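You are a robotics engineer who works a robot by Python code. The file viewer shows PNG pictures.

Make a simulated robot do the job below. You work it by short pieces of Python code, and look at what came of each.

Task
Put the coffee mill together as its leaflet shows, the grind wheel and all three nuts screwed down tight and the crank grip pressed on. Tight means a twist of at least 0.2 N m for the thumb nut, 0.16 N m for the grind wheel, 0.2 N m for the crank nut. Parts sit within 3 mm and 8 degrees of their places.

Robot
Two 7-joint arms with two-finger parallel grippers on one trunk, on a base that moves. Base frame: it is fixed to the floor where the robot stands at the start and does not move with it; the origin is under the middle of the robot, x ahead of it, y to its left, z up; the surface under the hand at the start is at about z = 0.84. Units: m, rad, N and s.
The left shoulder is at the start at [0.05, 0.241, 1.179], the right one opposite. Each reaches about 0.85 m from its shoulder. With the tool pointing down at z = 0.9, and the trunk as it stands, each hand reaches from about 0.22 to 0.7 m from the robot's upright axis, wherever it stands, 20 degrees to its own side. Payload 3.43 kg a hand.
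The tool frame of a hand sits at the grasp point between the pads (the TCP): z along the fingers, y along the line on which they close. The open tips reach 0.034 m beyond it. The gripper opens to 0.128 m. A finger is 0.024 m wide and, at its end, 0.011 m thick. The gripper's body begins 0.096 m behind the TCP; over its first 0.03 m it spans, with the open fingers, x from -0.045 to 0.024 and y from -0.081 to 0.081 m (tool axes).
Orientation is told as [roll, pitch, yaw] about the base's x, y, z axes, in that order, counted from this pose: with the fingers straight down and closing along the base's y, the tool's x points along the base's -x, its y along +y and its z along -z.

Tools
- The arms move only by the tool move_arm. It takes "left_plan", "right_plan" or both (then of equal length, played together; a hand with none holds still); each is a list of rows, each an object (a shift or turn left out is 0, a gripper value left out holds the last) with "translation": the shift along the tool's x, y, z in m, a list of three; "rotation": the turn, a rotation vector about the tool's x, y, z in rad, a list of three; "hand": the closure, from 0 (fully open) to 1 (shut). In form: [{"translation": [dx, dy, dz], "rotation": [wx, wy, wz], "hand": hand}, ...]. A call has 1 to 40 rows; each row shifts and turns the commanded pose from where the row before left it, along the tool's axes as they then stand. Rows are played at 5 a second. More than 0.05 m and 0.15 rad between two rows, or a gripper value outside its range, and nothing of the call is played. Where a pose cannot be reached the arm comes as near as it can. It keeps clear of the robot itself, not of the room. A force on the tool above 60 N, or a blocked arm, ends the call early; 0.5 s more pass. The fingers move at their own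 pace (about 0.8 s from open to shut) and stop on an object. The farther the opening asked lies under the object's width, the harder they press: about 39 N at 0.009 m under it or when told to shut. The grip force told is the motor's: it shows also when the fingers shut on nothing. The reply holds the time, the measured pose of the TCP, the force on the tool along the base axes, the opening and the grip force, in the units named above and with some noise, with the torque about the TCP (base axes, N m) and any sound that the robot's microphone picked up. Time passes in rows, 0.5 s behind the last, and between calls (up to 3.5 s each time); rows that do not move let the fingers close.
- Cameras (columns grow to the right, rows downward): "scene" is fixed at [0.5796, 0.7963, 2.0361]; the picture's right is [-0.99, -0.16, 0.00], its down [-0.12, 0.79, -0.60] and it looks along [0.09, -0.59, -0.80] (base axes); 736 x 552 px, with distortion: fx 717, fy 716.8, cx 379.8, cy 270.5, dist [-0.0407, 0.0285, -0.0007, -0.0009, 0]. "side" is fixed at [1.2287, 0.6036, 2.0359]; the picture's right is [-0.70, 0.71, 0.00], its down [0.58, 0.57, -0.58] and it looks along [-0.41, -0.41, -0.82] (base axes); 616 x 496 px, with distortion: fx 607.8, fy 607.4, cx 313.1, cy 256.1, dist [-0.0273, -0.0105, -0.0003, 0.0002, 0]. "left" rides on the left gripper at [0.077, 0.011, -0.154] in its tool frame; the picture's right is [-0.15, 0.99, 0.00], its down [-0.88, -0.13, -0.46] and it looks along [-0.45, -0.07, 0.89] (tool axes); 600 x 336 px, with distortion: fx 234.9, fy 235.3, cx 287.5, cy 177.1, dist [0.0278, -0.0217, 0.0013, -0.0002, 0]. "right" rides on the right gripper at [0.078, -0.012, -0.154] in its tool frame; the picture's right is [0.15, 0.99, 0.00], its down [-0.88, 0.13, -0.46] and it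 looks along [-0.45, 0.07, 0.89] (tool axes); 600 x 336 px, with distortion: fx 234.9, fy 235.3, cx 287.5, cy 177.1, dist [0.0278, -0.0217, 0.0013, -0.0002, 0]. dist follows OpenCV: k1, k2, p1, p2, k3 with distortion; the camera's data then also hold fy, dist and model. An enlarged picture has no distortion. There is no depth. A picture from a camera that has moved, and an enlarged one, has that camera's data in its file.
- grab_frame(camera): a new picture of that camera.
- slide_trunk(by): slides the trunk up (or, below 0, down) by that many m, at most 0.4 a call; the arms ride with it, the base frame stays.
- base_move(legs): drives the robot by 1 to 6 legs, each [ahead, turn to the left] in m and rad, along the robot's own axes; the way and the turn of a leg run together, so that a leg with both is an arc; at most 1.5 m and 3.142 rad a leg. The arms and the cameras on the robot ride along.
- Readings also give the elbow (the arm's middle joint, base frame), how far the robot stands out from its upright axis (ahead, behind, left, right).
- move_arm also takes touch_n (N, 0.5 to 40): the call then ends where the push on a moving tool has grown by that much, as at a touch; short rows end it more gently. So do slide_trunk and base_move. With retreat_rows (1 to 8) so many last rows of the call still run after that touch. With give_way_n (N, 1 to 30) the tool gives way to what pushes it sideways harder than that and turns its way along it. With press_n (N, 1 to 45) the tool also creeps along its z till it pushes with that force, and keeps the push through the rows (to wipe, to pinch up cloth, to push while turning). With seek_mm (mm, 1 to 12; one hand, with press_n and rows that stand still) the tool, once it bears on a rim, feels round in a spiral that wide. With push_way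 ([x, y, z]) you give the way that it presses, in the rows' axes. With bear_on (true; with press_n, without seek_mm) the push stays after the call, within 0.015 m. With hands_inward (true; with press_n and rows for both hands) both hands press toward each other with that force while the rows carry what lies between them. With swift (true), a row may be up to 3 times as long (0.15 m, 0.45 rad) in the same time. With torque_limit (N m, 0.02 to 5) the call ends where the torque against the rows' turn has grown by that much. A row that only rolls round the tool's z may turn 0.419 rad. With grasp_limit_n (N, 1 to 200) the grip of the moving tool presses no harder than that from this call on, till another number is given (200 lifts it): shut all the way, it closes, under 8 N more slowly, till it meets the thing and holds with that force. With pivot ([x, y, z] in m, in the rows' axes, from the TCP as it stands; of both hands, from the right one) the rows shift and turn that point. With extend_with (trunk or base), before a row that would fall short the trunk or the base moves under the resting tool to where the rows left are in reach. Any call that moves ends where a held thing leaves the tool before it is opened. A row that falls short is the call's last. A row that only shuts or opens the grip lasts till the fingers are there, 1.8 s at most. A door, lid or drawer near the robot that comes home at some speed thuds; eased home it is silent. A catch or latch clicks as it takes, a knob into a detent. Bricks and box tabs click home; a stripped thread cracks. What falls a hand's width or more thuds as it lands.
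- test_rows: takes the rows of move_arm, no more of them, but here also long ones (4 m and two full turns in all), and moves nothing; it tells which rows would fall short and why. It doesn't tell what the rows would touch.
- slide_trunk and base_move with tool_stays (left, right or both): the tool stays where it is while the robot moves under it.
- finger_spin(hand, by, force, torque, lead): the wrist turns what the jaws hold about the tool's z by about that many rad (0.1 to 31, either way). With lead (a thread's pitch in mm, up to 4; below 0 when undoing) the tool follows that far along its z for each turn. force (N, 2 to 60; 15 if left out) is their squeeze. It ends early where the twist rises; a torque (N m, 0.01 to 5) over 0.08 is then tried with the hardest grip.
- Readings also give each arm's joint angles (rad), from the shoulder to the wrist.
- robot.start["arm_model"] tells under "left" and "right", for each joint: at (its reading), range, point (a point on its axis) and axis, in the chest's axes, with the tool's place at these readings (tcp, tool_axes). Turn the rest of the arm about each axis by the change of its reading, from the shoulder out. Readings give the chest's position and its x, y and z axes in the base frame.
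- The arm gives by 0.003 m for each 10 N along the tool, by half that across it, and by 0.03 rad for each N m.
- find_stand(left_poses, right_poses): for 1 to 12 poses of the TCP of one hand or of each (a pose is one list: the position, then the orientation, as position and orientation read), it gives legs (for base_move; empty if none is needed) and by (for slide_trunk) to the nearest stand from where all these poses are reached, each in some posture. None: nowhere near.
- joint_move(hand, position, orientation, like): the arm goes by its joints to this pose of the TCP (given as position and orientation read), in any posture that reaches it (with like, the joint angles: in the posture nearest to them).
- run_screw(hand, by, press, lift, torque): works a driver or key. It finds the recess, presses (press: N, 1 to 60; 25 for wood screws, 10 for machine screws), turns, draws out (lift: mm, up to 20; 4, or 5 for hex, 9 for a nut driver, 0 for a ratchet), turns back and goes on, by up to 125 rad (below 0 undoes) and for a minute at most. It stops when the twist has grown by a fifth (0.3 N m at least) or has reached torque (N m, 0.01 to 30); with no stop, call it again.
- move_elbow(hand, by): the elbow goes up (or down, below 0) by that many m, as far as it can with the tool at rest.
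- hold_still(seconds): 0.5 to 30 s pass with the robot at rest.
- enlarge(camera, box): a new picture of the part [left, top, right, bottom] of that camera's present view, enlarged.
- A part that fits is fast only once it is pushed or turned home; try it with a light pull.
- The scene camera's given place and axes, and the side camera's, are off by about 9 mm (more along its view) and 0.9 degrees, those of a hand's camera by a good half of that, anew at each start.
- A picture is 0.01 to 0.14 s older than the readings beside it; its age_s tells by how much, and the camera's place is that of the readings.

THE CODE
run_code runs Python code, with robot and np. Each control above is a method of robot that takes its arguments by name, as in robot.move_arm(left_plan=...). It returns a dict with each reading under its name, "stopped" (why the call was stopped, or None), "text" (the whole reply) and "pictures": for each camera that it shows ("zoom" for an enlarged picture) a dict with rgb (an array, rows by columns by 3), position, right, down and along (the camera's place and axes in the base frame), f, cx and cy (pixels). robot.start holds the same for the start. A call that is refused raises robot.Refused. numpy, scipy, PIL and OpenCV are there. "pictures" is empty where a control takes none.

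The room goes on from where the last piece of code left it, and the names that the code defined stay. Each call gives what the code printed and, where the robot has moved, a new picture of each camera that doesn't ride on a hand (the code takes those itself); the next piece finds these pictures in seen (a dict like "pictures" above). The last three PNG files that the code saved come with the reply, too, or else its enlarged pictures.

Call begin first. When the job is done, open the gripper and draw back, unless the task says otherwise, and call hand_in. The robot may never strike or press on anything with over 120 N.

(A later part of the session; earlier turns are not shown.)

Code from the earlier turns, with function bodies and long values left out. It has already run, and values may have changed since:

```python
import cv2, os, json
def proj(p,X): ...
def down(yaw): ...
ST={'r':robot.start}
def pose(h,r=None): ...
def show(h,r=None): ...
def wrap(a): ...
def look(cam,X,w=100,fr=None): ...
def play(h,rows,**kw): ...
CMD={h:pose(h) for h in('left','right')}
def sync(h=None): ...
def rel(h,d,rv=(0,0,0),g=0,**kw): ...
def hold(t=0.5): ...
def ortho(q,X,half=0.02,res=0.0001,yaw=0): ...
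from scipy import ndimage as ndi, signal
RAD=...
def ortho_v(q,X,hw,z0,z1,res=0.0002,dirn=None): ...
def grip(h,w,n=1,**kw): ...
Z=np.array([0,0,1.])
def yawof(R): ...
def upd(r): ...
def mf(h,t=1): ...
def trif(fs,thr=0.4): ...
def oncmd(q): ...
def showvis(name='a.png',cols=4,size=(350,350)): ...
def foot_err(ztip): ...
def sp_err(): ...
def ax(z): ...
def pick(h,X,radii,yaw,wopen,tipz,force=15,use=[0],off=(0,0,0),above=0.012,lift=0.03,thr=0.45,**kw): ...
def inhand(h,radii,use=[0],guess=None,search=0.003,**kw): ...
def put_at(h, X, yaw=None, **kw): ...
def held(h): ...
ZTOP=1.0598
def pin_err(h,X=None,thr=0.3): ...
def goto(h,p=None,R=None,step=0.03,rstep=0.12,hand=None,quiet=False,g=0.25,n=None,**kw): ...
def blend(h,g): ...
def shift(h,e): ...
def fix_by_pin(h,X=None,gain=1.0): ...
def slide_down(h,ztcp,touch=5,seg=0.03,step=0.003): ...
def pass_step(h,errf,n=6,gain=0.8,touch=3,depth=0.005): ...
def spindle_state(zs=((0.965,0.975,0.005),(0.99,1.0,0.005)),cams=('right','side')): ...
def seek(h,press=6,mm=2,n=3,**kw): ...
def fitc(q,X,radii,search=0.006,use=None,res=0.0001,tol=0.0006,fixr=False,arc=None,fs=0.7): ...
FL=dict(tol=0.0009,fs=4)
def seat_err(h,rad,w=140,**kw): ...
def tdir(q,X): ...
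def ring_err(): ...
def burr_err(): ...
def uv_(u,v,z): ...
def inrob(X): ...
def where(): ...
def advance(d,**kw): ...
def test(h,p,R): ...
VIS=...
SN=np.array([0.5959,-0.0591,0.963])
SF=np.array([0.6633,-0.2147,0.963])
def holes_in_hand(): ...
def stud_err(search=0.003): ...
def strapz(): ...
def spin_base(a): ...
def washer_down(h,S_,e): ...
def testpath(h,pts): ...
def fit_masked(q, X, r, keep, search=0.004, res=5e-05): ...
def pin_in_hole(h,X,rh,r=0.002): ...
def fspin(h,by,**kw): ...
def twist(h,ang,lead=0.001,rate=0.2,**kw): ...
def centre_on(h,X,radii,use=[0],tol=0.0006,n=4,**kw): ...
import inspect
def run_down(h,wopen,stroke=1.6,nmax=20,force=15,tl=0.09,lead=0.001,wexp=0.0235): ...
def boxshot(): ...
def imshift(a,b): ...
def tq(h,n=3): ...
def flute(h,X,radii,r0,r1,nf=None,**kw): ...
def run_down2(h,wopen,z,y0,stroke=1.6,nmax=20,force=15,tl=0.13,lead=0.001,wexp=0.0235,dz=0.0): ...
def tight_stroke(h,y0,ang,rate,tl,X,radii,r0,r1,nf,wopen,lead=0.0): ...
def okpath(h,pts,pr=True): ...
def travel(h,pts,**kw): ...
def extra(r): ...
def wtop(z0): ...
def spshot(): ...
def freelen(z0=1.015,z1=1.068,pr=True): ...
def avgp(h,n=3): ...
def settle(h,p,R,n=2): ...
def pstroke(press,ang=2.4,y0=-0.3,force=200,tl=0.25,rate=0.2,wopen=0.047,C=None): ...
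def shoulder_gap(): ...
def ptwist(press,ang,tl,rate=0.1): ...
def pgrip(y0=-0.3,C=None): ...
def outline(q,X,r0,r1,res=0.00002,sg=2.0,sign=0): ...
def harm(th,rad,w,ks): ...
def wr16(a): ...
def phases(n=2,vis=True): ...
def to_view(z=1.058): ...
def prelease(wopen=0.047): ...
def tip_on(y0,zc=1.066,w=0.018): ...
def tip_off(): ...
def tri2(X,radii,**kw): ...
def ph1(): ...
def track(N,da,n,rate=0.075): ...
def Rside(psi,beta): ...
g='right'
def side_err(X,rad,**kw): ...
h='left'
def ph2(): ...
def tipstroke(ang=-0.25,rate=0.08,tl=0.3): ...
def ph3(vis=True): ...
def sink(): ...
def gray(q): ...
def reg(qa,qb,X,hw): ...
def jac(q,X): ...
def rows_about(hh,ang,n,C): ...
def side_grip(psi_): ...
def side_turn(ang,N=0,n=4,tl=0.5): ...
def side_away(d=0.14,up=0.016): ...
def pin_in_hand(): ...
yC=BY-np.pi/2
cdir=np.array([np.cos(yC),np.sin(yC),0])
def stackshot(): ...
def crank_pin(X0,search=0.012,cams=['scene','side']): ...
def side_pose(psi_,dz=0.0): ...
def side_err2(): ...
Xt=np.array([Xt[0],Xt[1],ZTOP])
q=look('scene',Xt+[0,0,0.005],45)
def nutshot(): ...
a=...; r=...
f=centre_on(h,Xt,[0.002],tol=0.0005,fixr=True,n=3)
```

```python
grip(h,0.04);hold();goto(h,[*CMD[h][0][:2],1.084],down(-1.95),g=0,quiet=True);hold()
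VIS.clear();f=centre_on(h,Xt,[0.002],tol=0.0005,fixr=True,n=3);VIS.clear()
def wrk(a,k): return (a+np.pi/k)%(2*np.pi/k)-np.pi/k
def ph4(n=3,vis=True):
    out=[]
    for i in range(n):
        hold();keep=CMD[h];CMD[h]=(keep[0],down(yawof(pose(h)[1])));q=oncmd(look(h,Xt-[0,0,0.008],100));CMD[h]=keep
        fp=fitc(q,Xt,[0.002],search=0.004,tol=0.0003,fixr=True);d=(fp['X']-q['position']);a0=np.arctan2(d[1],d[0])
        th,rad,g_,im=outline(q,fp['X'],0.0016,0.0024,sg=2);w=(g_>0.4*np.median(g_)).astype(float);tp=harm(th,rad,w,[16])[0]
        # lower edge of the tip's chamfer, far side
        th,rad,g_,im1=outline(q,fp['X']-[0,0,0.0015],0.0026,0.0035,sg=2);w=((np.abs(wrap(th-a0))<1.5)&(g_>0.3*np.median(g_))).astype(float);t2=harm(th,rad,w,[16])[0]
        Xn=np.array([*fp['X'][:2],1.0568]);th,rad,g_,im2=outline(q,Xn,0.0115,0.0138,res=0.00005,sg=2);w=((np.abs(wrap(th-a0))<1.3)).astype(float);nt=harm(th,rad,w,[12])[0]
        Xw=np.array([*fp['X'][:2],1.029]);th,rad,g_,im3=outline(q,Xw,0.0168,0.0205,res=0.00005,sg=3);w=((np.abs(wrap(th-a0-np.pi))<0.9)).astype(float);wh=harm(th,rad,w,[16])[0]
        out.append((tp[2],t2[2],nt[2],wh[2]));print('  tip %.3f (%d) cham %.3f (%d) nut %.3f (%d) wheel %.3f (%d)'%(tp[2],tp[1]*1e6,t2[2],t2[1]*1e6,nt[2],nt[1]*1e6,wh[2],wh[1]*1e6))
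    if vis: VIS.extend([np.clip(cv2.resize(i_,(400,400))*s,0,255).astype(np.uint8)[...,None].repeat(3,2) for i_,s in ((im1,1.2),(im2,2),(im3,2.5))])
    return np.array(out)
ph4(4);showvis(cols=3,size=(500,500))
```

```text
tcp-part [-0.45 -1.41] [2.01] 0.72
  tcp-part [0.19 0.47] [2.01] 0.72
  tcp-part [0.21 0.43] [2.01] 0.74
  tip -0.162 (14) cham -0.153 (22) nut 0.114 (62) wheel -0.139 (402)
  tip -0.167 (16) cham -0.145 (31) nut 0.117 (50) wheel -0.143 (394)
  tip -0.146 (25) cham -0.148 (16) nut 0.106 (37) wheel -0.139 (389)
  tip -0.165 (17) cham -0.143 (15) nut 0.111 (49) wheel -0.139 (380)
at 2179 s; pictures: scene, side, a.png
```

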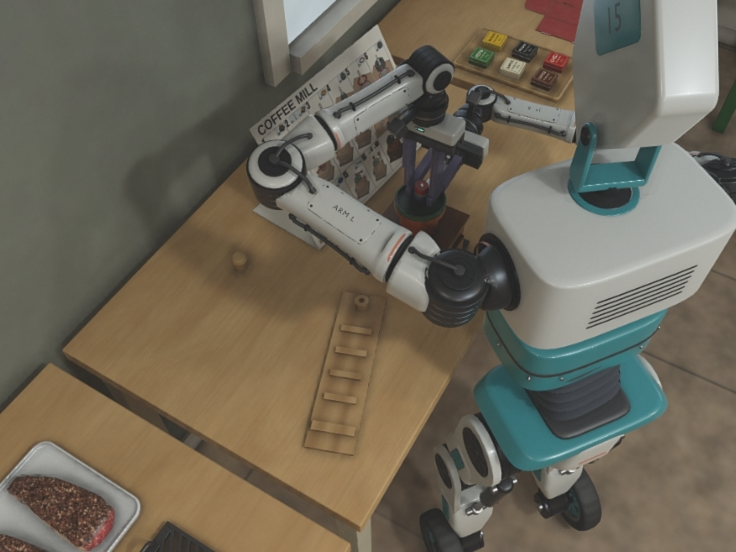

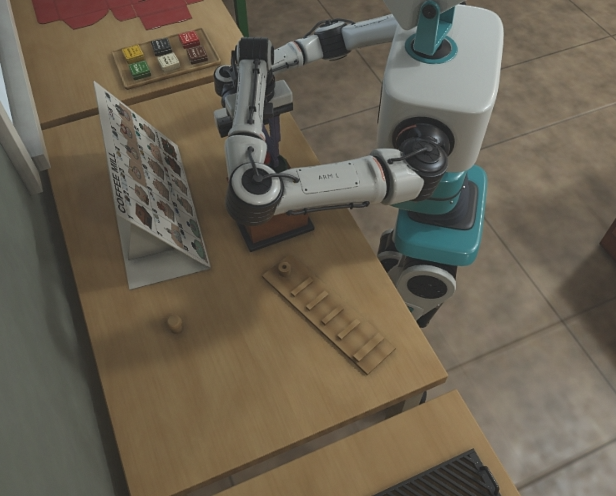

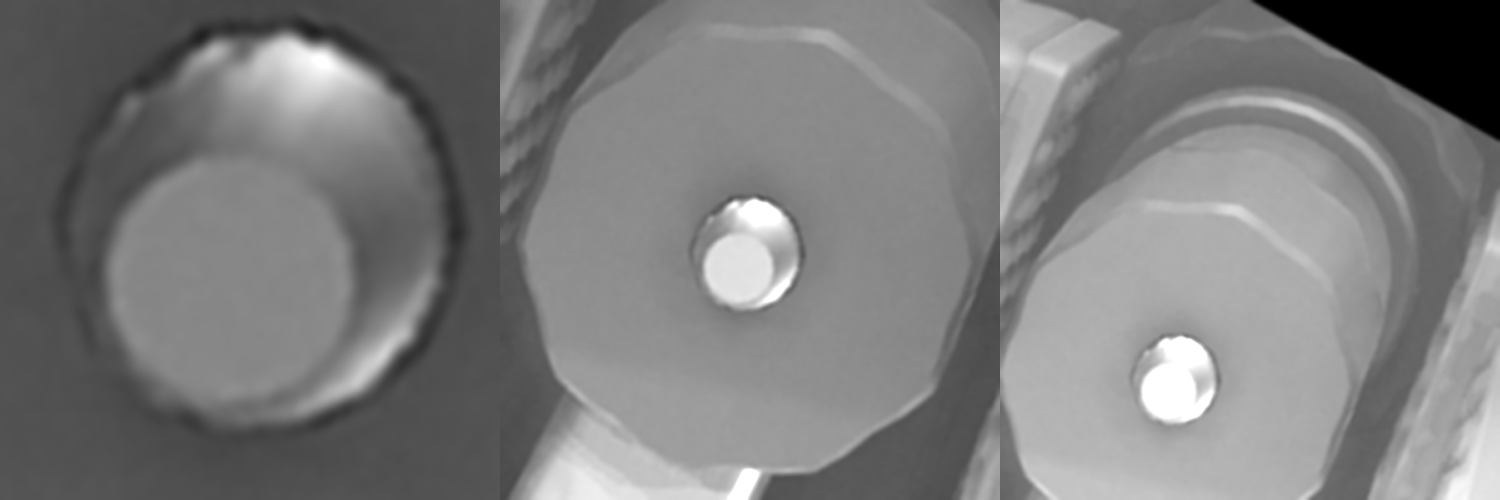

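```python
src=inspect.getsource(ph4).replace('w,[12])','w,[10])');exec(src)
def rpress(N):
    R=pose(g)[1];r=play(g,[{}]*5,press_n=N,push_way=(R.T@[0,0,-1.]).tolist(),bear_on=True);print('R press',r['right_contact_force'],r['right_position'],r['right_width'],r['stopped'] or '',extra(r) or '')
rpress(20)
VIS.clear();f=centre_on(h,Xt,[0.002],tol=0.0005,fixr=True,n=3);VIS.clear()
rel(h,[0,0,1.0822-avgp(h)[2]],quiet=True);hold()
P0=ph4(2,vis=False)
def nstroke(ang=0.3,rate=0.06,tl=0.3):
    grip(h,0,grasp_limit_n=200);r0=hold()
    r,a=twist(h,ang,0.0,rate=rate,torque_limit=tl)
    print('turned',round(a,2),'TRIP' if r['stopped'] else '',extra(r) or '','w',r0['left_width'],r['left_width'],'TL',r['left_torque'],'FL',r['left_contact_force'],'TR',r['right_torque'],'FR',r['right_contact_force'],r['left_position'],r['right_position'])
    grip(h,0.04);goto(h,None,down(-1.95),g=0,quiet=True);return r,ph4(2,vis=False)
for k in range(2):
    r,P=nstroke(tl=0.26)
    if r['stopped']: break
```

```text
R press [-1.6, -1.9, 20.0] [0.6205, -0.1597, 1.0329] 0.0342  
  tcp-part [-0.56  0.24] [1.99] 0.72
  tcp-part [-0.31  0.01] [2.] 0.73
  tip -0.185 (11) cham -0.105 (12) nut -0.012 (235) wheel -0.133 (204)
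  tip -0.173 (10) cham -0.161 (5) nut -0.017 (259) wheel -0.135 (195)
turned 0.3   w 0.0252 0.0252 TL [0.01, 0.11, 0.18] FL [-1.4, 0.9, 0.7] TR [0.34, 0.06, -0.1] FR [-1.3, -1.4, 19.8] [0.6287, -0.1387, 1.0816] [0.6211, -0.1593, 1.0342]
  tip -0.110 (9) cham -0.110 (31) nut 0.279 (228) wheel -0.118 (44)
  tip -0.160 (2) cham -0.115 (29) nut 0.281 (222) wheel -0.116 (34)
turned 0.3   w 0.0241 0.024 TL [0.04, 0.09, 0.12] FL [0.9, 0.9, -0.1] TR [0.33, -0.07, -0.06] FR [-3.3, -0.8, 20.1] [0.6302, -0.1396, 1.0817] [0.6208, -0.1593, 1.0341]
  tip -0.160 (4) cham -0.105 (20) nut 0.056 (285) wheel 0.109 (24)
  tip -0.142 (16) cham -0.134 (43) nut 0.050 (301) wheel 0.103 (44)
at 2197 s; pictures: scene, side, 3791_zoom.png, 3799_zoom.png, 3802_zoom.png
```

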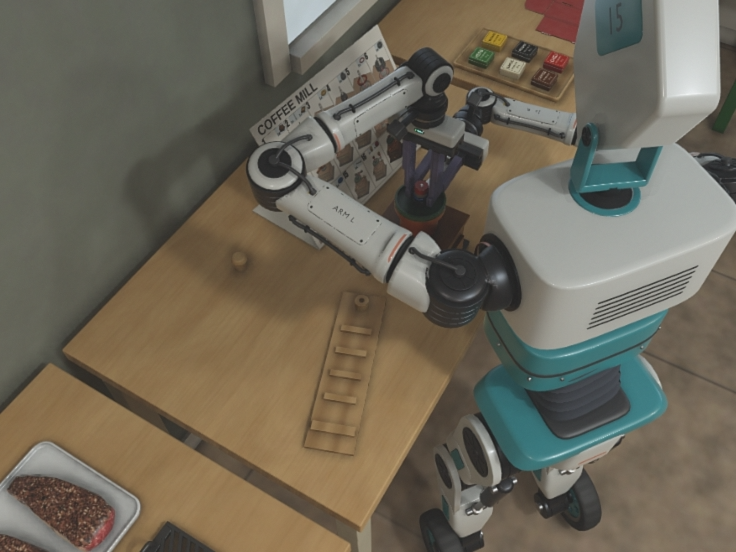

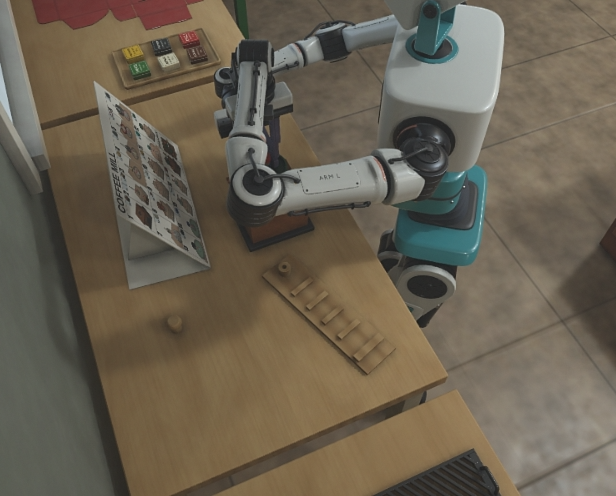

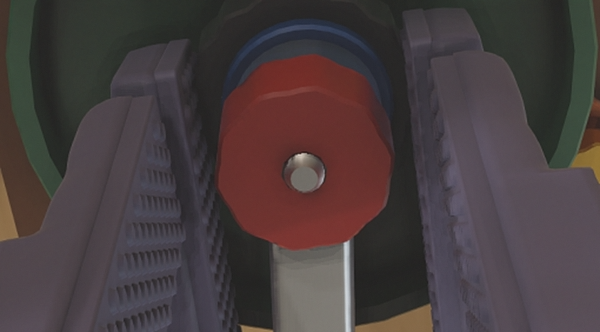

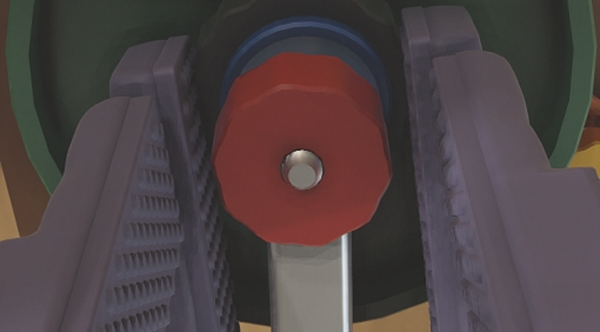

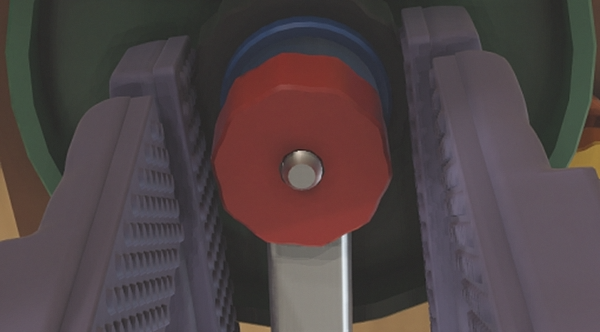

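```python
src2=src.replace("Xw=np.array([*fp['X'][:2],1.029]);","Xw=np.array([*fp['X'][:2],1.029]);CMD[h]=(keep[0],down(yawof(pose(h)[1])));q=oncmd(look(h,Xw-0.008*d*[1,1,0]/np.hypot(*d[:2]),100));CMD[h]=keep;");exec(src2)
VIS.clear();ph4(2)
for k in range(3):
    r,P=nstroke(tl=0.26)
    if r['stopped']: break
showvis(cols=3,size=(400,400))
```

```text
tip -0.193 (4) cham -0.128 (23) nut 0.054 (304) wheel -0.176 (406)
  tip 0.187 (4) cham -0.095 (19) nut 0.051 (293) wheel -0.176 (399)
turned 0.3   w 0.0257 0.0257 TL [-0.04, 0.04, 0.14] FL [1.3, 0.6, 0.5] TR [0.33, -0.08, -0.09] FR [-2.7, -0.4, 19.1] [0.6296, -0.138, 1.0815] [0.6207, -0.1591, 1.0341]
  tip -0.165 (12) cham -0.133 (25) nut 0.311 (199) wheel -0.185 (391)
  tip -0.161 (14) cham -0.116 (19) nut -0.299 (199) wheel -0.185 (400)
turned 0.3   w 0.0252 0.0251 TL [0.06, 0.03, 0.16] FL [0.3, 0.8, 0.2] TR [0.41, -0.02, -0.11] FR [-2.4, -1.8, 19.4] [0.6294, -0.1398, 1.0816] [0.6211, -0.1593, 1.034]
  tip -0.140 (7) cham -0.110 (15) nut 0.081 (323) wheel -0.181 (408)
  tip 0.174 (1) cham -0.104 (16) nut 0.083 (331) wheel -0.179 (384)
turned 0.3   w 0.0247 0.0239 TL [0.01, 0.01, 0.18] FL [1.8, -0.7, 0.2] TR [0.32, -0.1, -0.13] FR [-2.1, 0.5, 18.9] [0.6285, -0.1392, 1.0821] [0.6206, -0.1598, 1.0334]
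  tip -0.180 (10) cham -0.138 (27) nut -0.092 (91) wheel -0.184 (381)
  tip 0.100 (7) cham -0.140 (8) nut -0.108 (171) wheel -0.184 (386)
at 2217 s; pictures: scene, side, a.png
```

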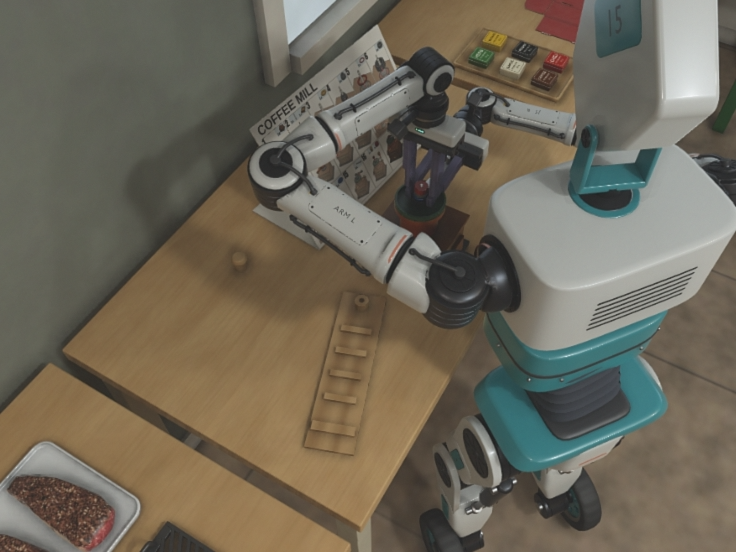

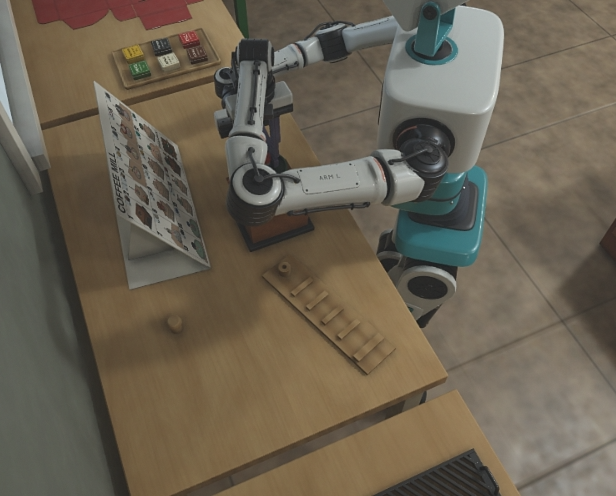

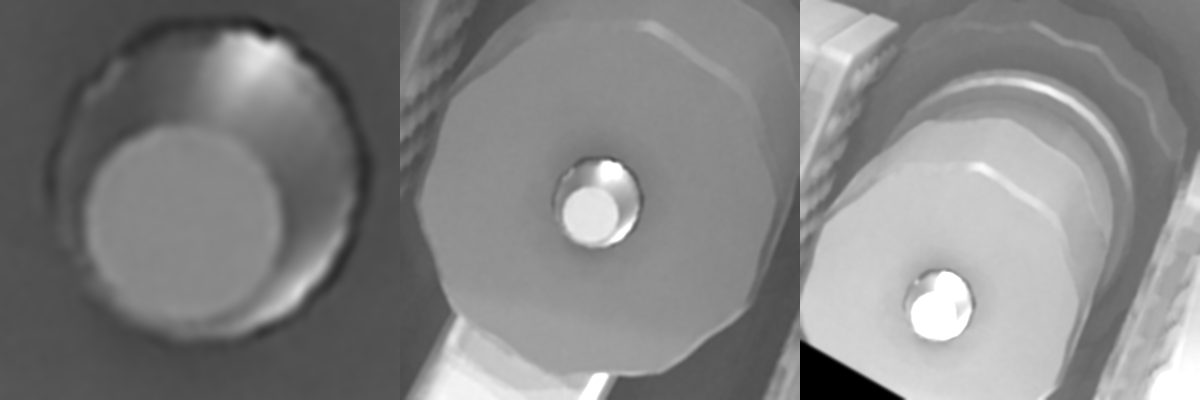

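```python
for k in range(4):
    r,P=nstroke(tl=0.27)
    if r['stopped']: break
show(g)
```

```text
turned 0.3   w 0.0254 0.0243 TL [0.04, 0.12, 0.07] FL [-0.8, 0.8, 1.2] TR [0.37, -0.1, -0.03] FR [-1.3, -0.4, 18.7] [0.6288, -0.1375, 1.0829] [0.621, -0.1599, 1.0334]
  tip -0.190 (6) cham -0.155 (34) nut -0.167 (151) wheel -0.179 (452)
  tip -0.162 (5) cham -0.131 (16) nut -0.174 (159) wheel -0.183 (431)
turned 0.3   w 0.0258 0.0257 TL [0.02, 0.07, 0.21] FL [-1.1, 0.0, 0.5] TR [0.37, 0.01, -0.17] FR [-0.7, -1.1, 17.9] [0.6303, -0.1394, 1.0825] [0.6226, -0.1591, 1.0335]
  tip -0.126 (9) cham -0.128 (21) nut 0.220 (220) wheel -0.183 (390)
  tip -0.138 (12) cham -0.132 (21) nut 0.224 (216) wheel -0.181 (381)
turned 0.3   w 0.0254 0.0254 TL [0.02, 0.08, 0.25] FL [0.0, 0.3, 0.7] TR [0.34, -0.02, -0.22] FR [-1.3, 0.2, 19.6] [0.6288, -0.1395, 1.0811] [0.6225, -0.1588, 1.0335]
  tip -0.146 (9) cham -0.078 (10) nut 0.005 (256) wheel -0.175 (389)
  tip 0.192 (3) cham -0.034 (13) nut 0.004 (265) wheel -0.176 (403)
turned 0.18 TRIP  w 0.0239 0.0242 TL [0.02, 0.03, -0.08] FL [-0.1, 0.4, 2.6] TR [0.39, -0.1, 0.06] FR [-0.7, -0.5, 19.4] [0.6283, -0.1394, 1.0809] [0.6222, -0.1591, 1.0335]
  tip -0.133 (14) cham -0.136 (23) nut -0.160 (166) wheel -0.179 (395)
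  tip -0.093 (9) cham 0.116 (4) nut -0.178 (155) wheel -0.179 (419)
right p [ 0.6224 -0.1589  1.0335] o [ 0.068  1.453 -1.888] F [-0.9, -0.6, 18.7] T [0.35, -0.1, 0.0] w 0.0342 g 36.4 stop None
at 2240 s; pictures: scene, side, 3914_zoom.png, 3917_zoom.png, 3919_zoom.png
```

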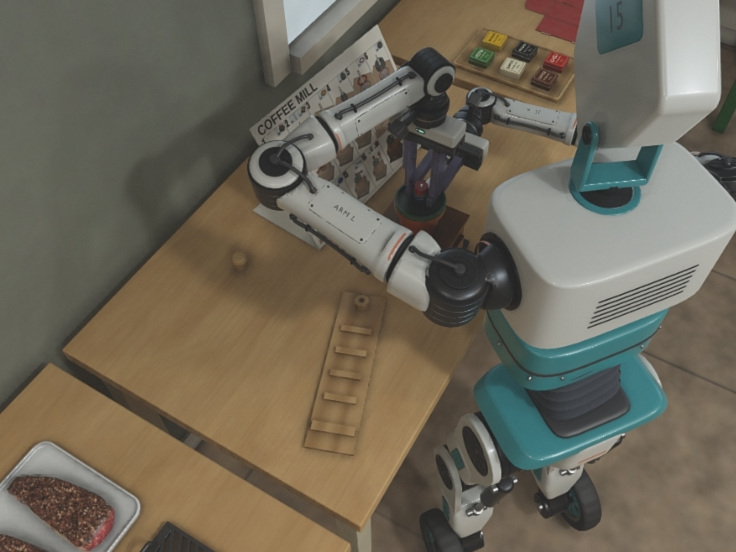

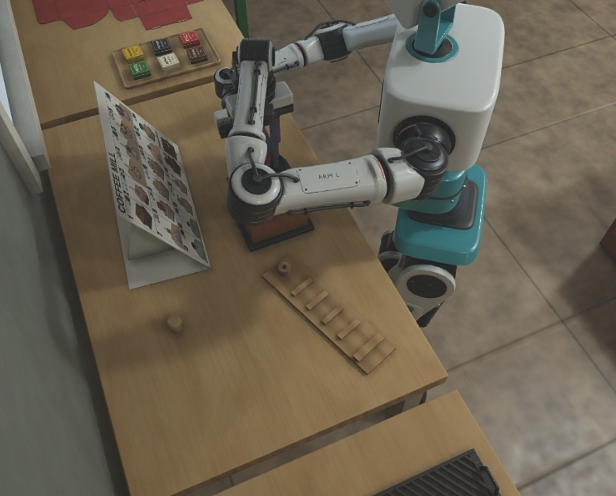

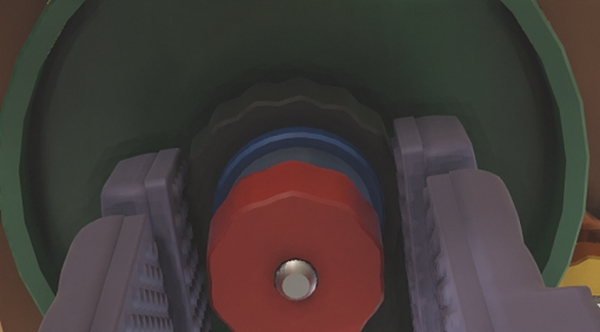

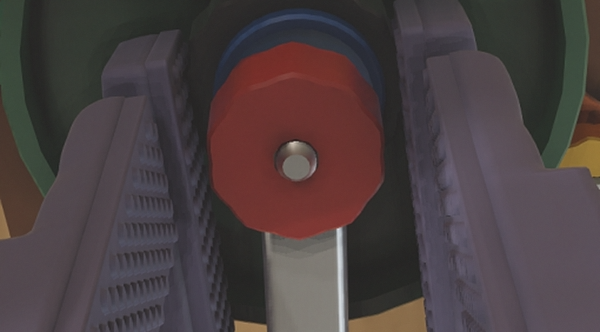

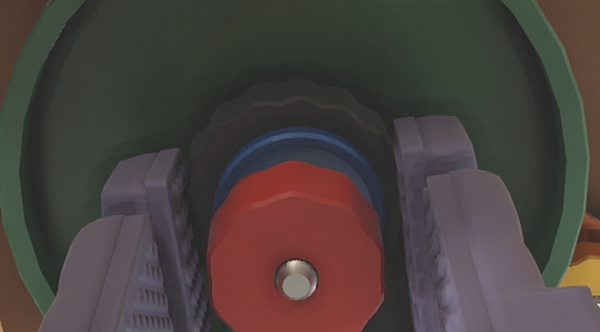

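```python
rpress(26)
VIS.clear();f=centre_on(h,Xt,[0.002],tol=0.0005,fixr=True,n=3);VIS.clear();ph4(2,vis=False)
for k in range(3):
    r,P=nstroke(tl=0.32)
    if r['stopped']: break
P=ph4(5)
z=np.exp(16j*P[:,:2]).mean(0);print('spindle',np.angle(z)/16,'wheel',P[:,3].mean())
VIS.append(np.asarray(look('right',ax(1.04)+0.04*cdir,200)['rgb']).astype(np.uint8));showvis(size=(420,420))
```

```text
R press [-1.5, -1.3, 25.7] [0.6222, -0.1591, 1.0333] 0.0342  
  tcp-part [-1.13 -1.13] [2.03] 0.72
  tcp-part [-0.76 -0.1 ] [1.99] 0.77
  tcp-part [-0.84 -0.14] [2.] 0.76
  tip 0.108 (4) cham -0.157 (24) nut -0.182 (138) wheel -0.176 (378)
  tip -0.098 (6) cham -0.126 (23) nut -0.165 (132) wheel -0.175 (391)
turned 0.3   w 0.0251 0.0238 TL [0.0, 0.07, 0.24] FL [-0.1, 0.0, 0.3] TR [0.47, -0.05, -0.22] FR [-2.3, -0.1, 26.0] [0.6309, -0.1373, 1.0813] [0.6228, -0.1589, 1.0331]
  tip -0.138 (11) cham -0.127 (18) nut -0.277 (185) wheel -0.176 (358)
  tip -0.125 (2) cham -0.191 (2) nut -0.292 (179) wheel -0.175 (404)
turned 0.3   w 0.0258 0.0238 TL [0.07, 0.08, 0.25] FL [-0.4, 0.4, 0.1] TR [0.45, -0.04, -0.17] FR [-1.5, -0.8, 25.7] [0.631, -0.1375, 1.0807] [0.623, -0.1588, 1.0331]
  tip 0.195 (12) cham -0.123 (16) nut -0.311 (202) wheel -0.175 (376)
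  tip -0.170 (14) cham -0.139 (21) nut -0.312 (186) wheel -0.174 (390)
turned 0.3   w 0.0255 0.0242 TL [0.0, 0.07, 0.22] FL [-1.4, -0.4, -0.1] TR [0.49, -0.06, -0.15] FR [1.1, 0.0, 24.5] [0.6306, -0.1375, 1.0824] [0.6231, -0.1588, 1.033]
  tip -0.151 (17) cham -0.122 (17) nut 0.300 (175) wheel -0.172 (408)
  tip -0.130 (12) cham -0.117 (5) nut 0.304 (186) wheel -0.172 (398)
  tip -0.115 (9) cham -0.121 (6) nut 0.311 (171) wheel -0.169 (397)
  tip -0.126 (10) cham -0.142 (10) nut 0.307 (194) wheel -0.172 (384)
  tip -0.122 (16) cham -0.127 (10) nut -0.309 (164) wheel -0.170 (385)
  tip -0.123 (12) cham -0.125 (14) nut 0.314 (159) wheel -0.169 (401)
  tip -0.124 (10) cham -0.124 (16) nut -0.310 (158) wheel -0.167 (402)
spindle [-0.1219 -0.1278] wheel -0.16948420109334544
at 2265 s; pictures: scene, side, a.png
```

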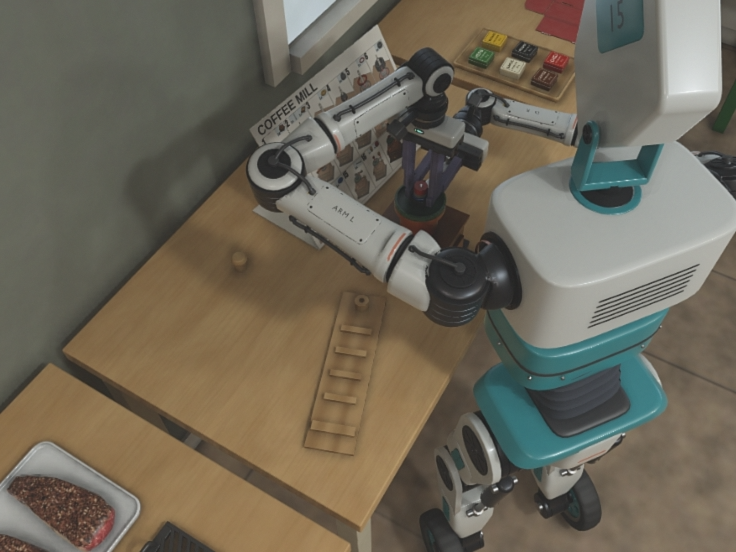

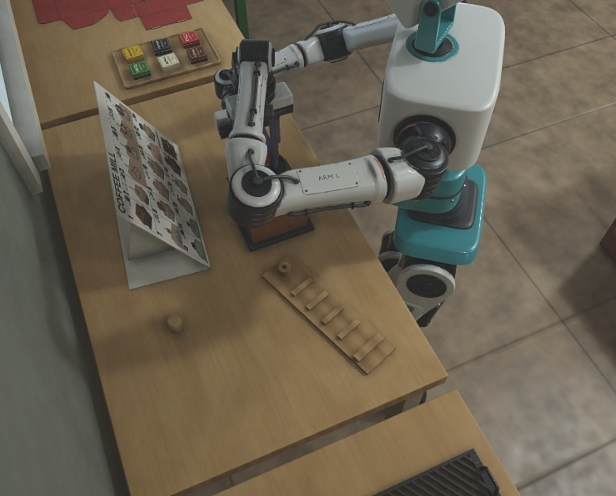

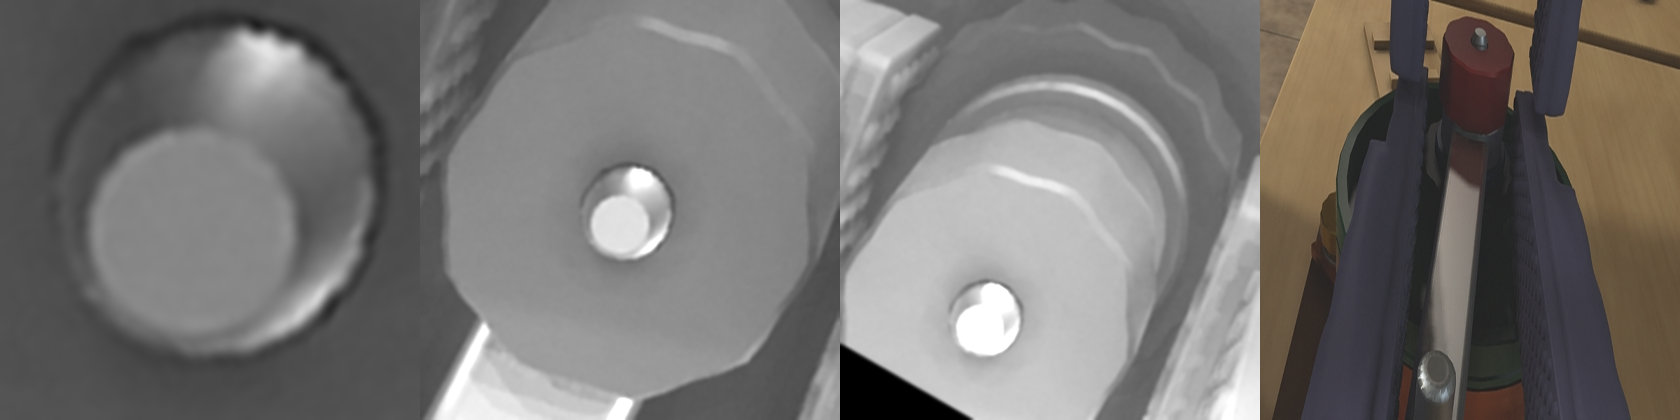

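```python
play(g,[{'translation':(pose(g)[1].T@[0,0,0.0018]).tolist()}]*2);hold();mf(g)
grip(g,0.056);hold();hold();show(g)
CMD[g]=(avgp(g,2),pose(g)[1])
rel(h,[0,0,0.03],step=0.006,quiet=True);goto(h,ax(1.125),quiet=True)
r=rel(g,[0,0,0.013],step=0.003,touch_n=3);hold()
r=rel(g,0.14*cdir+[0,0,0.005],step=0.008,touch_n=3);hold()
XG=np.array([0.9902,-0.0536,0.876]);grip(h,0.05)
pts=[(uv_(0.70,0.24,1.12),down(-1.6)),(uv_(0.80,0.35,1.06),down(-1.1)),([XG[0]-0.01,XG[1]+0.02,0.97],down(-0.9))]
travel(h,pts);hold()
VIS.clear()
Xp=crank_pin(ax(1.058)+0.095*np.array([np.cos(yC-0.1),np.sin(yC-0.1),0]),search=0.015)
Xt2=tri2(ax(ZTOP),[0.002],search=0.005,tol=0.0003,fixr=True)
VIS.append(np.asarray(look('right',ax(1.04)+0.04*cdir,160)['rgb']).astype(np.uint8))
for c in ['scene','side','left']:
    q=look(c,XG-[0,0,0.015],50 if c!='left' else 100);VIS.append(ortho_v(q,XG,0.025,0.83,0.90,0.0001) if c!='left' else ortho(q,XG,0.025))
showvis(size=(420,460))
```

```text
right mean F [0.84, 0.14, 18.01] T [0.45, -0.31, 0.02] []
right p [ 0.6218 -0.1593  1.0325] o [ 0.072  1.46  -1.883] F [0.3, -0.3, 0.6] T [0.0, -0.01, 0.02] w 0.0561 g 0.1 stop None
right at [ 0.6215 -0.159   1.0318] err [ -0.3   0.3 -13.6] rot [-0.012  0.01   0.001] F [-0.8, 0.6, 1.7] w 0.0561 g 0.1 STOP stopped in row 2 (right hand): the force on the tool changed by as much as  
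right at [ 0.6124 -0.1798  1.0333] err [ 42.7 109.4  -3.5] rot [-0.021  0.016 -0.003] F [-0.1, -0.3, 3.4] w 0.0561 g 0.1 STOP stopped in row 4 (right hand): the force on the tool changed by as much as  
18 every row is in reach
left at [ 0.7369 -0.0203  1.12  ] err [-2.7  3.9  0. ] rot [-0.003 -0.005  0.   ] F [0.7, 0.0, -0.5] w 0.05 g 0.0   
left at [ 0.982  -0.0341  0.9716] err [ 1.8 -0.5  1.6] rot [-0.004 -0.003 -0.004] F [0.5, 0.2, 0.1] w 0.05 g 0.0   
  scene [ 0.585  -0.2239  1.058 ] [2.73] 0.58
  side [ 0.585 -0.224  1.058] [3.04] 0.59
  tri [ 0.585  -0.2241  1.0579] [0.04 0.04]
  crank angle -2.047 r 0.0973 z 1.0579
  scene [ 0.6285 -0.1411  1.0598] [2.04] 0.93
  side [ 0.6284 -0.1408  1.0598] [1.99] 0.76
  tri [ 0.6285 -0.1408  1.06  ] [0.08 0.08]
at 2285 s; pictures: scene, side, a.png
```

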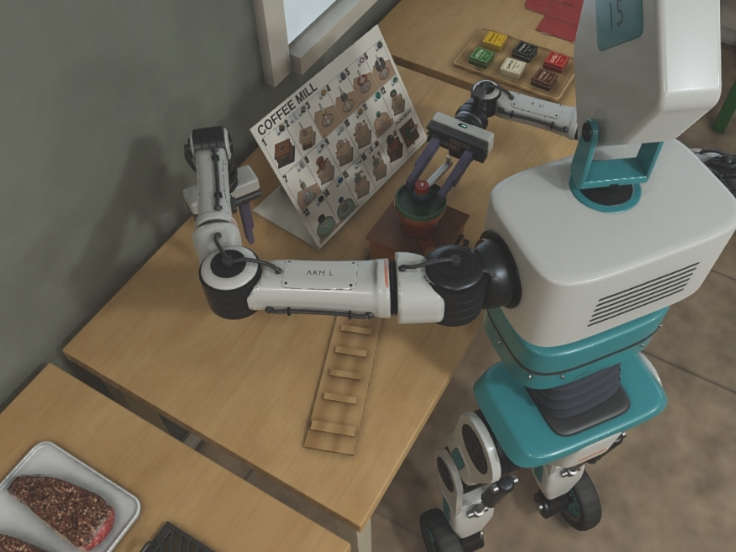

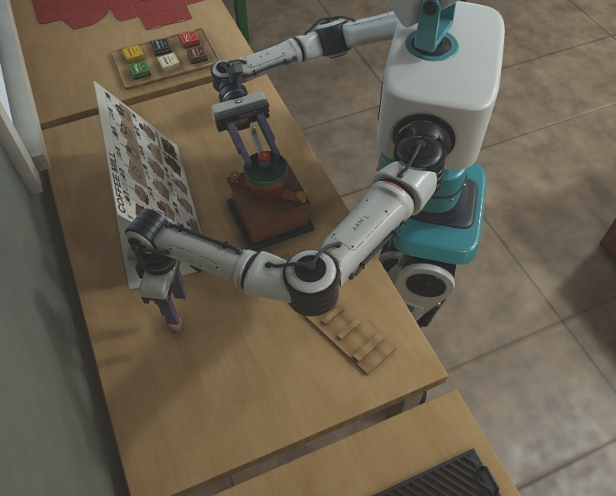

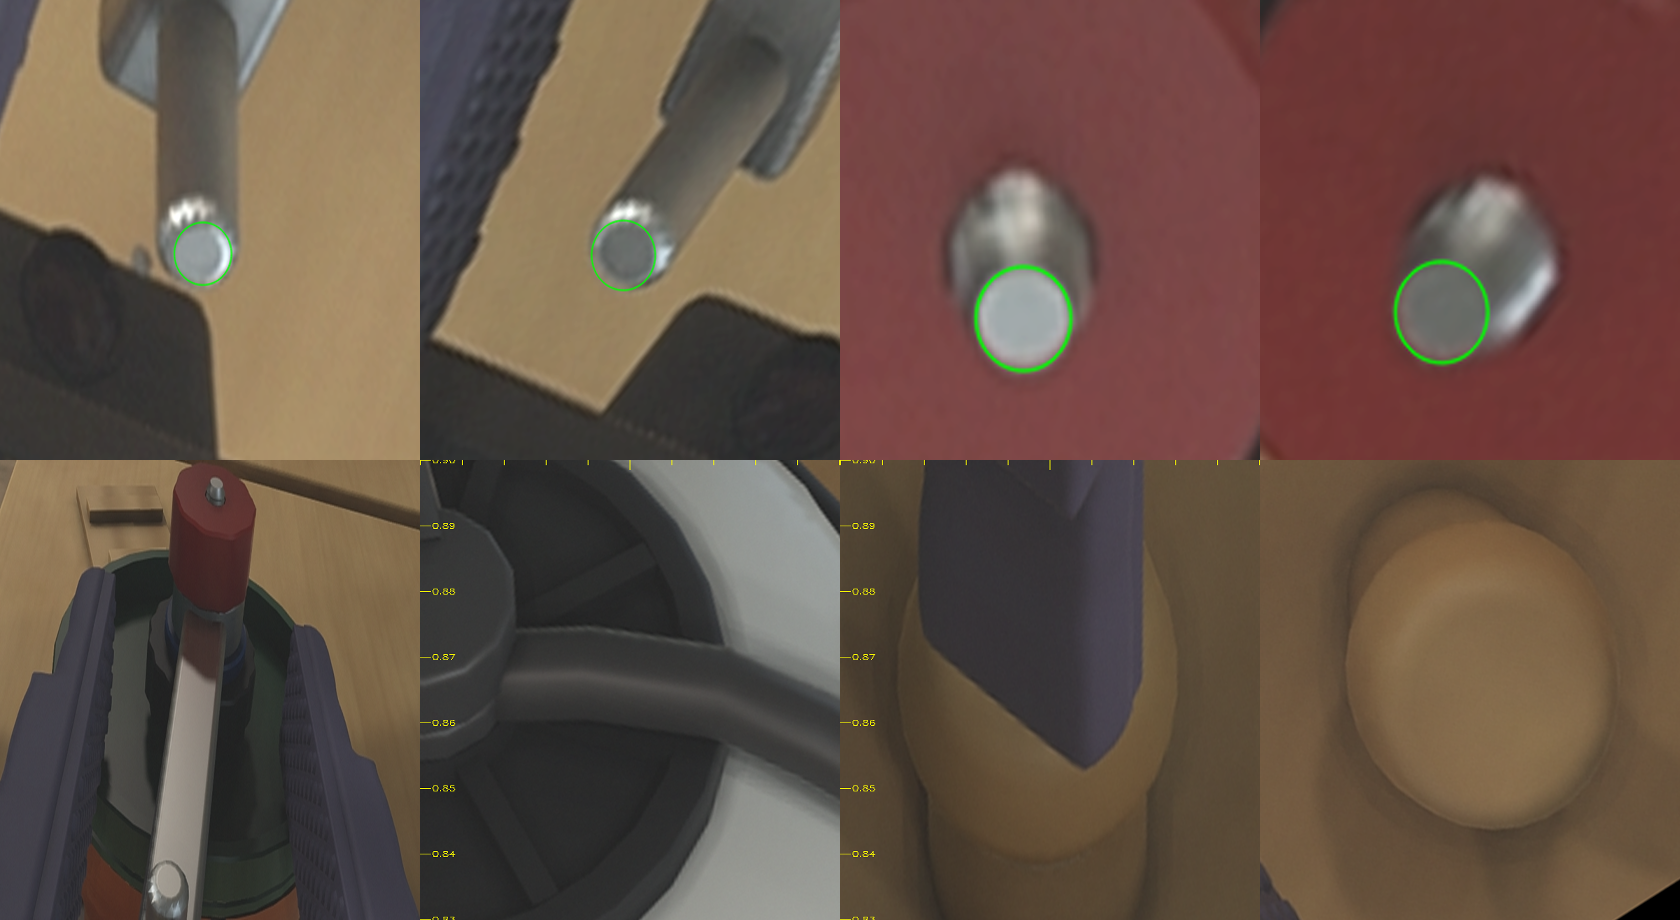

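```python
mf(g);sync(g)
r=rel(g,[0,0,0.016],step=0.004);hold();mf(g)
r=rel(g,0.125*cdir+[0,0,0.005],step=0.008,touch_n=3);hold()
VIS.clear()
pts=[([XG[0]+0.02,XG[1]+0.12,1.0],down(-0.9))];travel(h,pts)
tri2(np.array([SN[0],SN[1],0.963]),[0.002],search=0.004,tol=0.0003,fixr=True)
tri2(np.array([SF[0],SF[1],0.963]),[0.002],search=0.004,tol=0.0003,fixr=True)
fs=[]
for c in ['scene','side']:
    q=look(c,ax(1.02),100);f=fitc(q,ax(1.0218),[0.046,0.0495],search=0.005,res=0.0002,tol=0.001,fs=2);fs.append(f);VIS.append(f['vis'])
trif(fs,0.2)
for c in ['scene','side']:
    q=look(c,XG-[0,0,0.015],50);VIS.append(ortho_v(q,XG,0.025,0.815,0.90,0.0001))
showvis(size=(420,520))
```

```text
right mean F [-0.02, -0.59, 5.41] T [0.1, 0.07, 0.0] []
right at [ 0.6143 -0.179   1.0495] err [1.8 0.7 0.5] rot [-0.003  0.002  0.002] F [-0.1, 0.3, 1.4] w 0.0561 g 0.0   
right mean F [-0.09, -0.08, 0.27] T [0.02, -0.02, 0.03] []
right at [ 0.5652 -0.2952  1.0544] err [-0.8  0.5  0.4] rot [-0.005  0.002 -0.   ] F [0.9, -0.4, 0.1] w 0.0561 g 0.1   
4 every row is in reach
left at [1.0086 0.0661 1.0023] err [-1.6 -0.3  2.3] rot [-0.002 -0.002 -0.004] F [-0.5, -0.1, 0.4] w 0.05 g 0.1   
  scene [ 0.5961 -0.0593  0.963 ] [1.99] 0.74
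  side [ 0.5963 -0.0592  0.963 ] [2.] 0.82
  tri [ 0.5961 -0.0595  0.9627] [0.06 0.06]
  scene [ 0.6627 -0.2129  0.963 ] [1.93] 0.56
  side [ 0.6633 -0.2151  0.963 ] [1.95] 0.82
  tri [ 0.6628 -0.2156  0.9611] [0.72 0.72]
  tri [ 0.6286 -0.1382  1.0218] [0.1 0.1]
at 2297 s; pictures: scene, side, a.png
```

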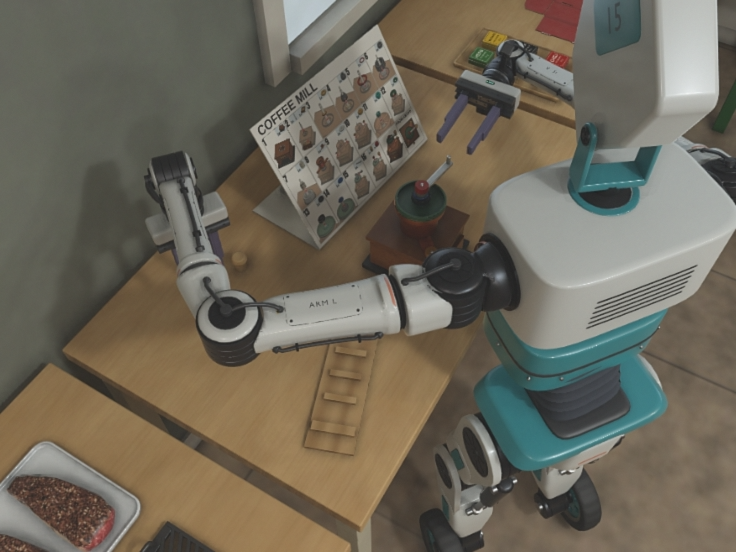

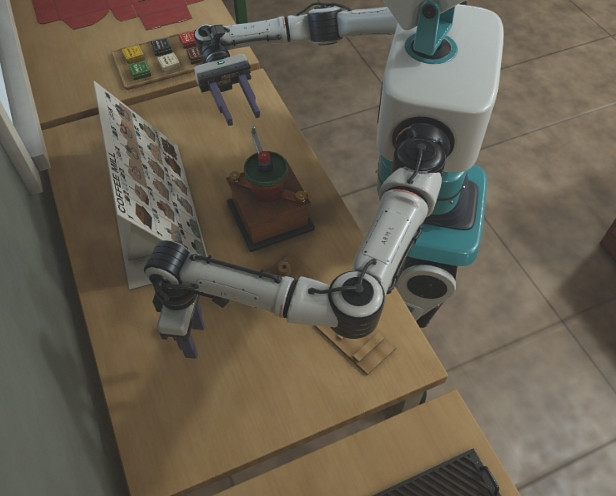

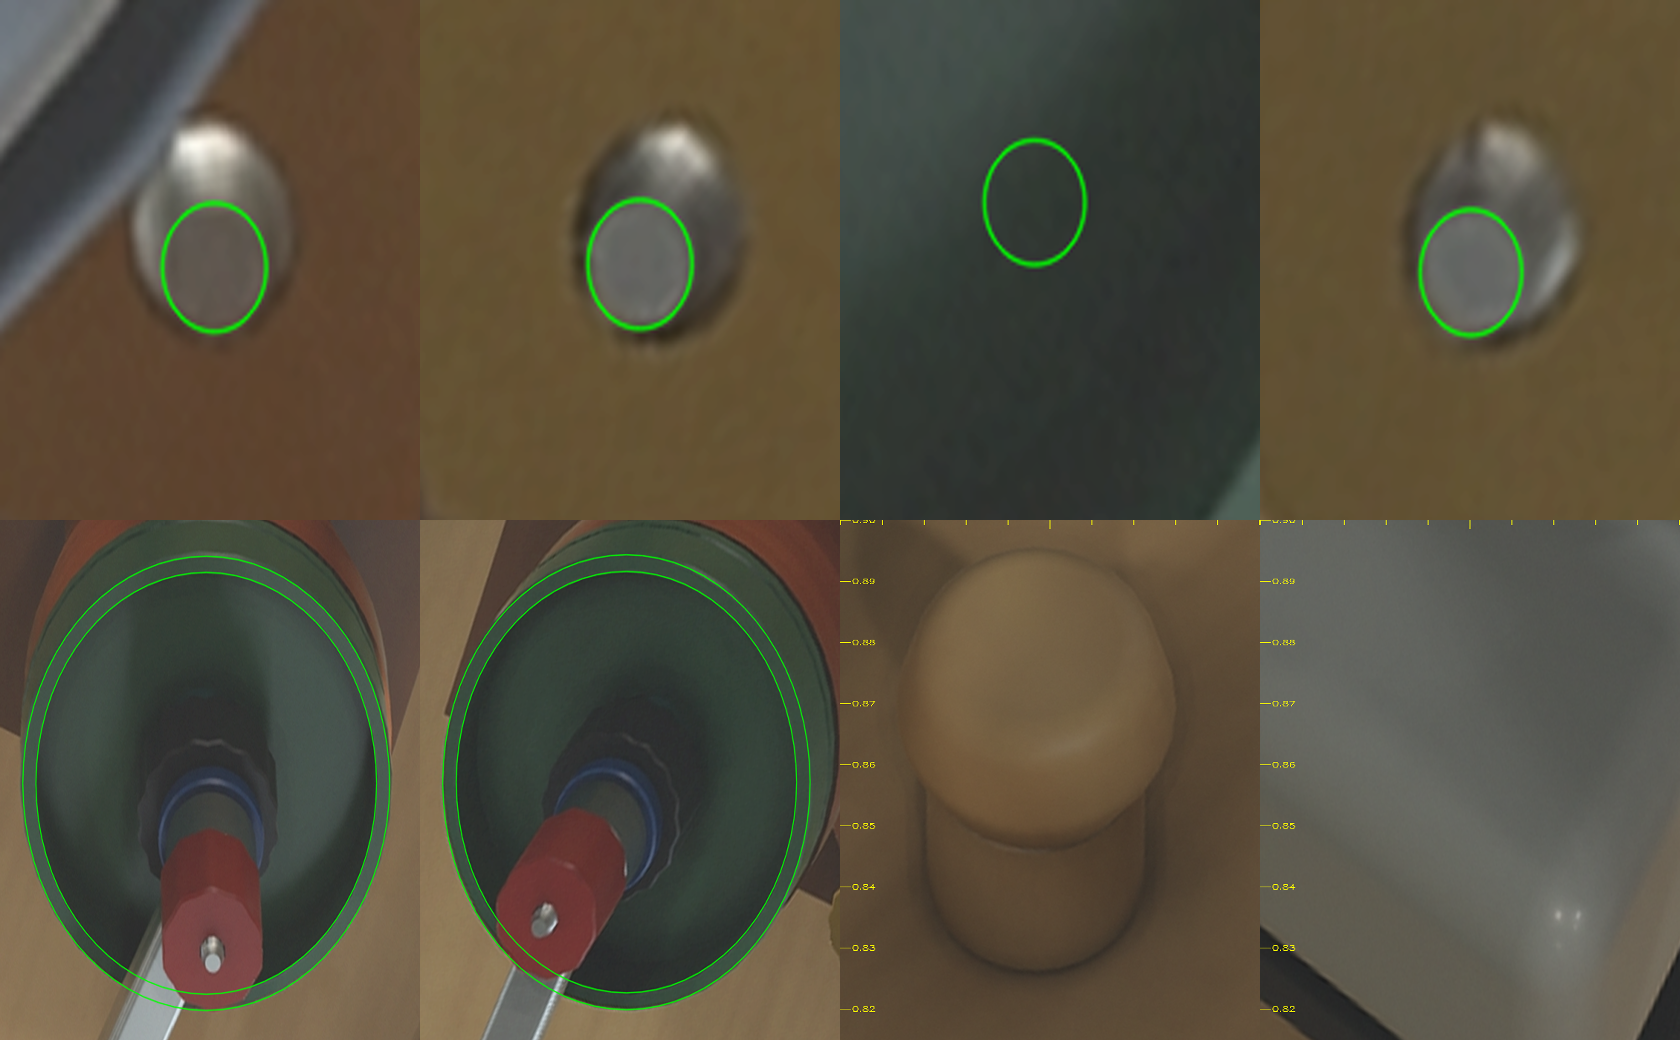

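```python
def mid_edges(q,X,z0,z1,r,tol=0.004,res=0.00005):
    # lateral middle of a round part's silhouette between two apparent heights
    d=np.array(X)-q['position'];d[2]=0;d/=np.linalg.norm(d);t=np.array([d[1],-d[0],0])
    a=np.arange(-(r+tol+0.001),r+tol+0.001,res);z=np.arange(z0,z1,0.0002);aa,zz=np.meshgrid(a,z)
    P=np.array([X[0],X[1],0])+aa.ravel()[:,None]*t+zz.ravel()[:,None]*Z
    uv=proj(q,P).reshape(aa.shape+(2,)).astype(np.float32);im=np.log(cv2.remap(np.asarray(q['rgb']).astype(np.float32),uv[...,0],uv[...,1],cv2.INTER_CUBIC).clip(0)+10)
    G=np.sqrt((ndi.gaussian_filter1d(im.mean(0),3,axis=0,order=1)**2).sum(1))
    best=None
    for w in np.arange(r-0.001,r+0.001,res):
        c=np.arange(-tol,tol,res);s=np.sqrt(np.interp(c-w,a,G)*np.interp(c+w,a,G));i=s.argmax()
        if best is None or s[i]>best[0]: best=(s[i],c[i],w)
    return best[1],best[2],t,best[0]
VIS.clear();A=[];B=[]
def add(q,X,z0,z1,r,nm):
    c,w,t,s=mid_edges(q,X,z0,z1,r);A.append(t[:2]);B.append(c);print(nm,'offset %.2f'%(c*1000),'r %.2f'%(w*1000),np.round(t,2),round(s*1000,1))
add(look('scene',XG-[0,0,0.015],50),XG,0.843,0.850,0.013,'scene')
for yw in [-0.45,-2.0]:
    goto(h,[XG[0],XG[1],0.955],down(yw),quiet=True,g=0.5);hold();CMD[h]=(avgp(h,3),CMD[h][1])
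    q=oncmd(look(h,XG-[0,0,0.01],100));add(q,XG,0.864,0.872,0.016,'left');VIS.append(ortho_v(q,XG,0.025,0.79,0.93,0.0002));VIS.append(ortho(q,XG-[0,0,0.034],0.035,0.0002))
    if yw==-0.45: qs=look('side',XG-[0,0,0.015],50);VIS.append(ortho_v(qs,XG,0.025,0.80,0.92,0.0002))
sol=np.linalg.lstsq(np.array(A),np.array(B),rcond=None)[0];print(sol*1000,(np.array(A)@sol-B)*1000)
showvis(cols=5,size=(360,560))
```

```text
scene offset -1.70 r 13.00 [-0.9  -0.44  0.  ] 24.6
left offset -1.35 r 16.65 [-0.55 -0.84  0.  ] 20.8
left offset -1.30 r 16.70 [-0.84  0.54  0.  ] 28.9
[1.7633 0.3962] [-0.0597  0.0509  0.0306]
at 2306 s; pictures: scene, side, a.png
```

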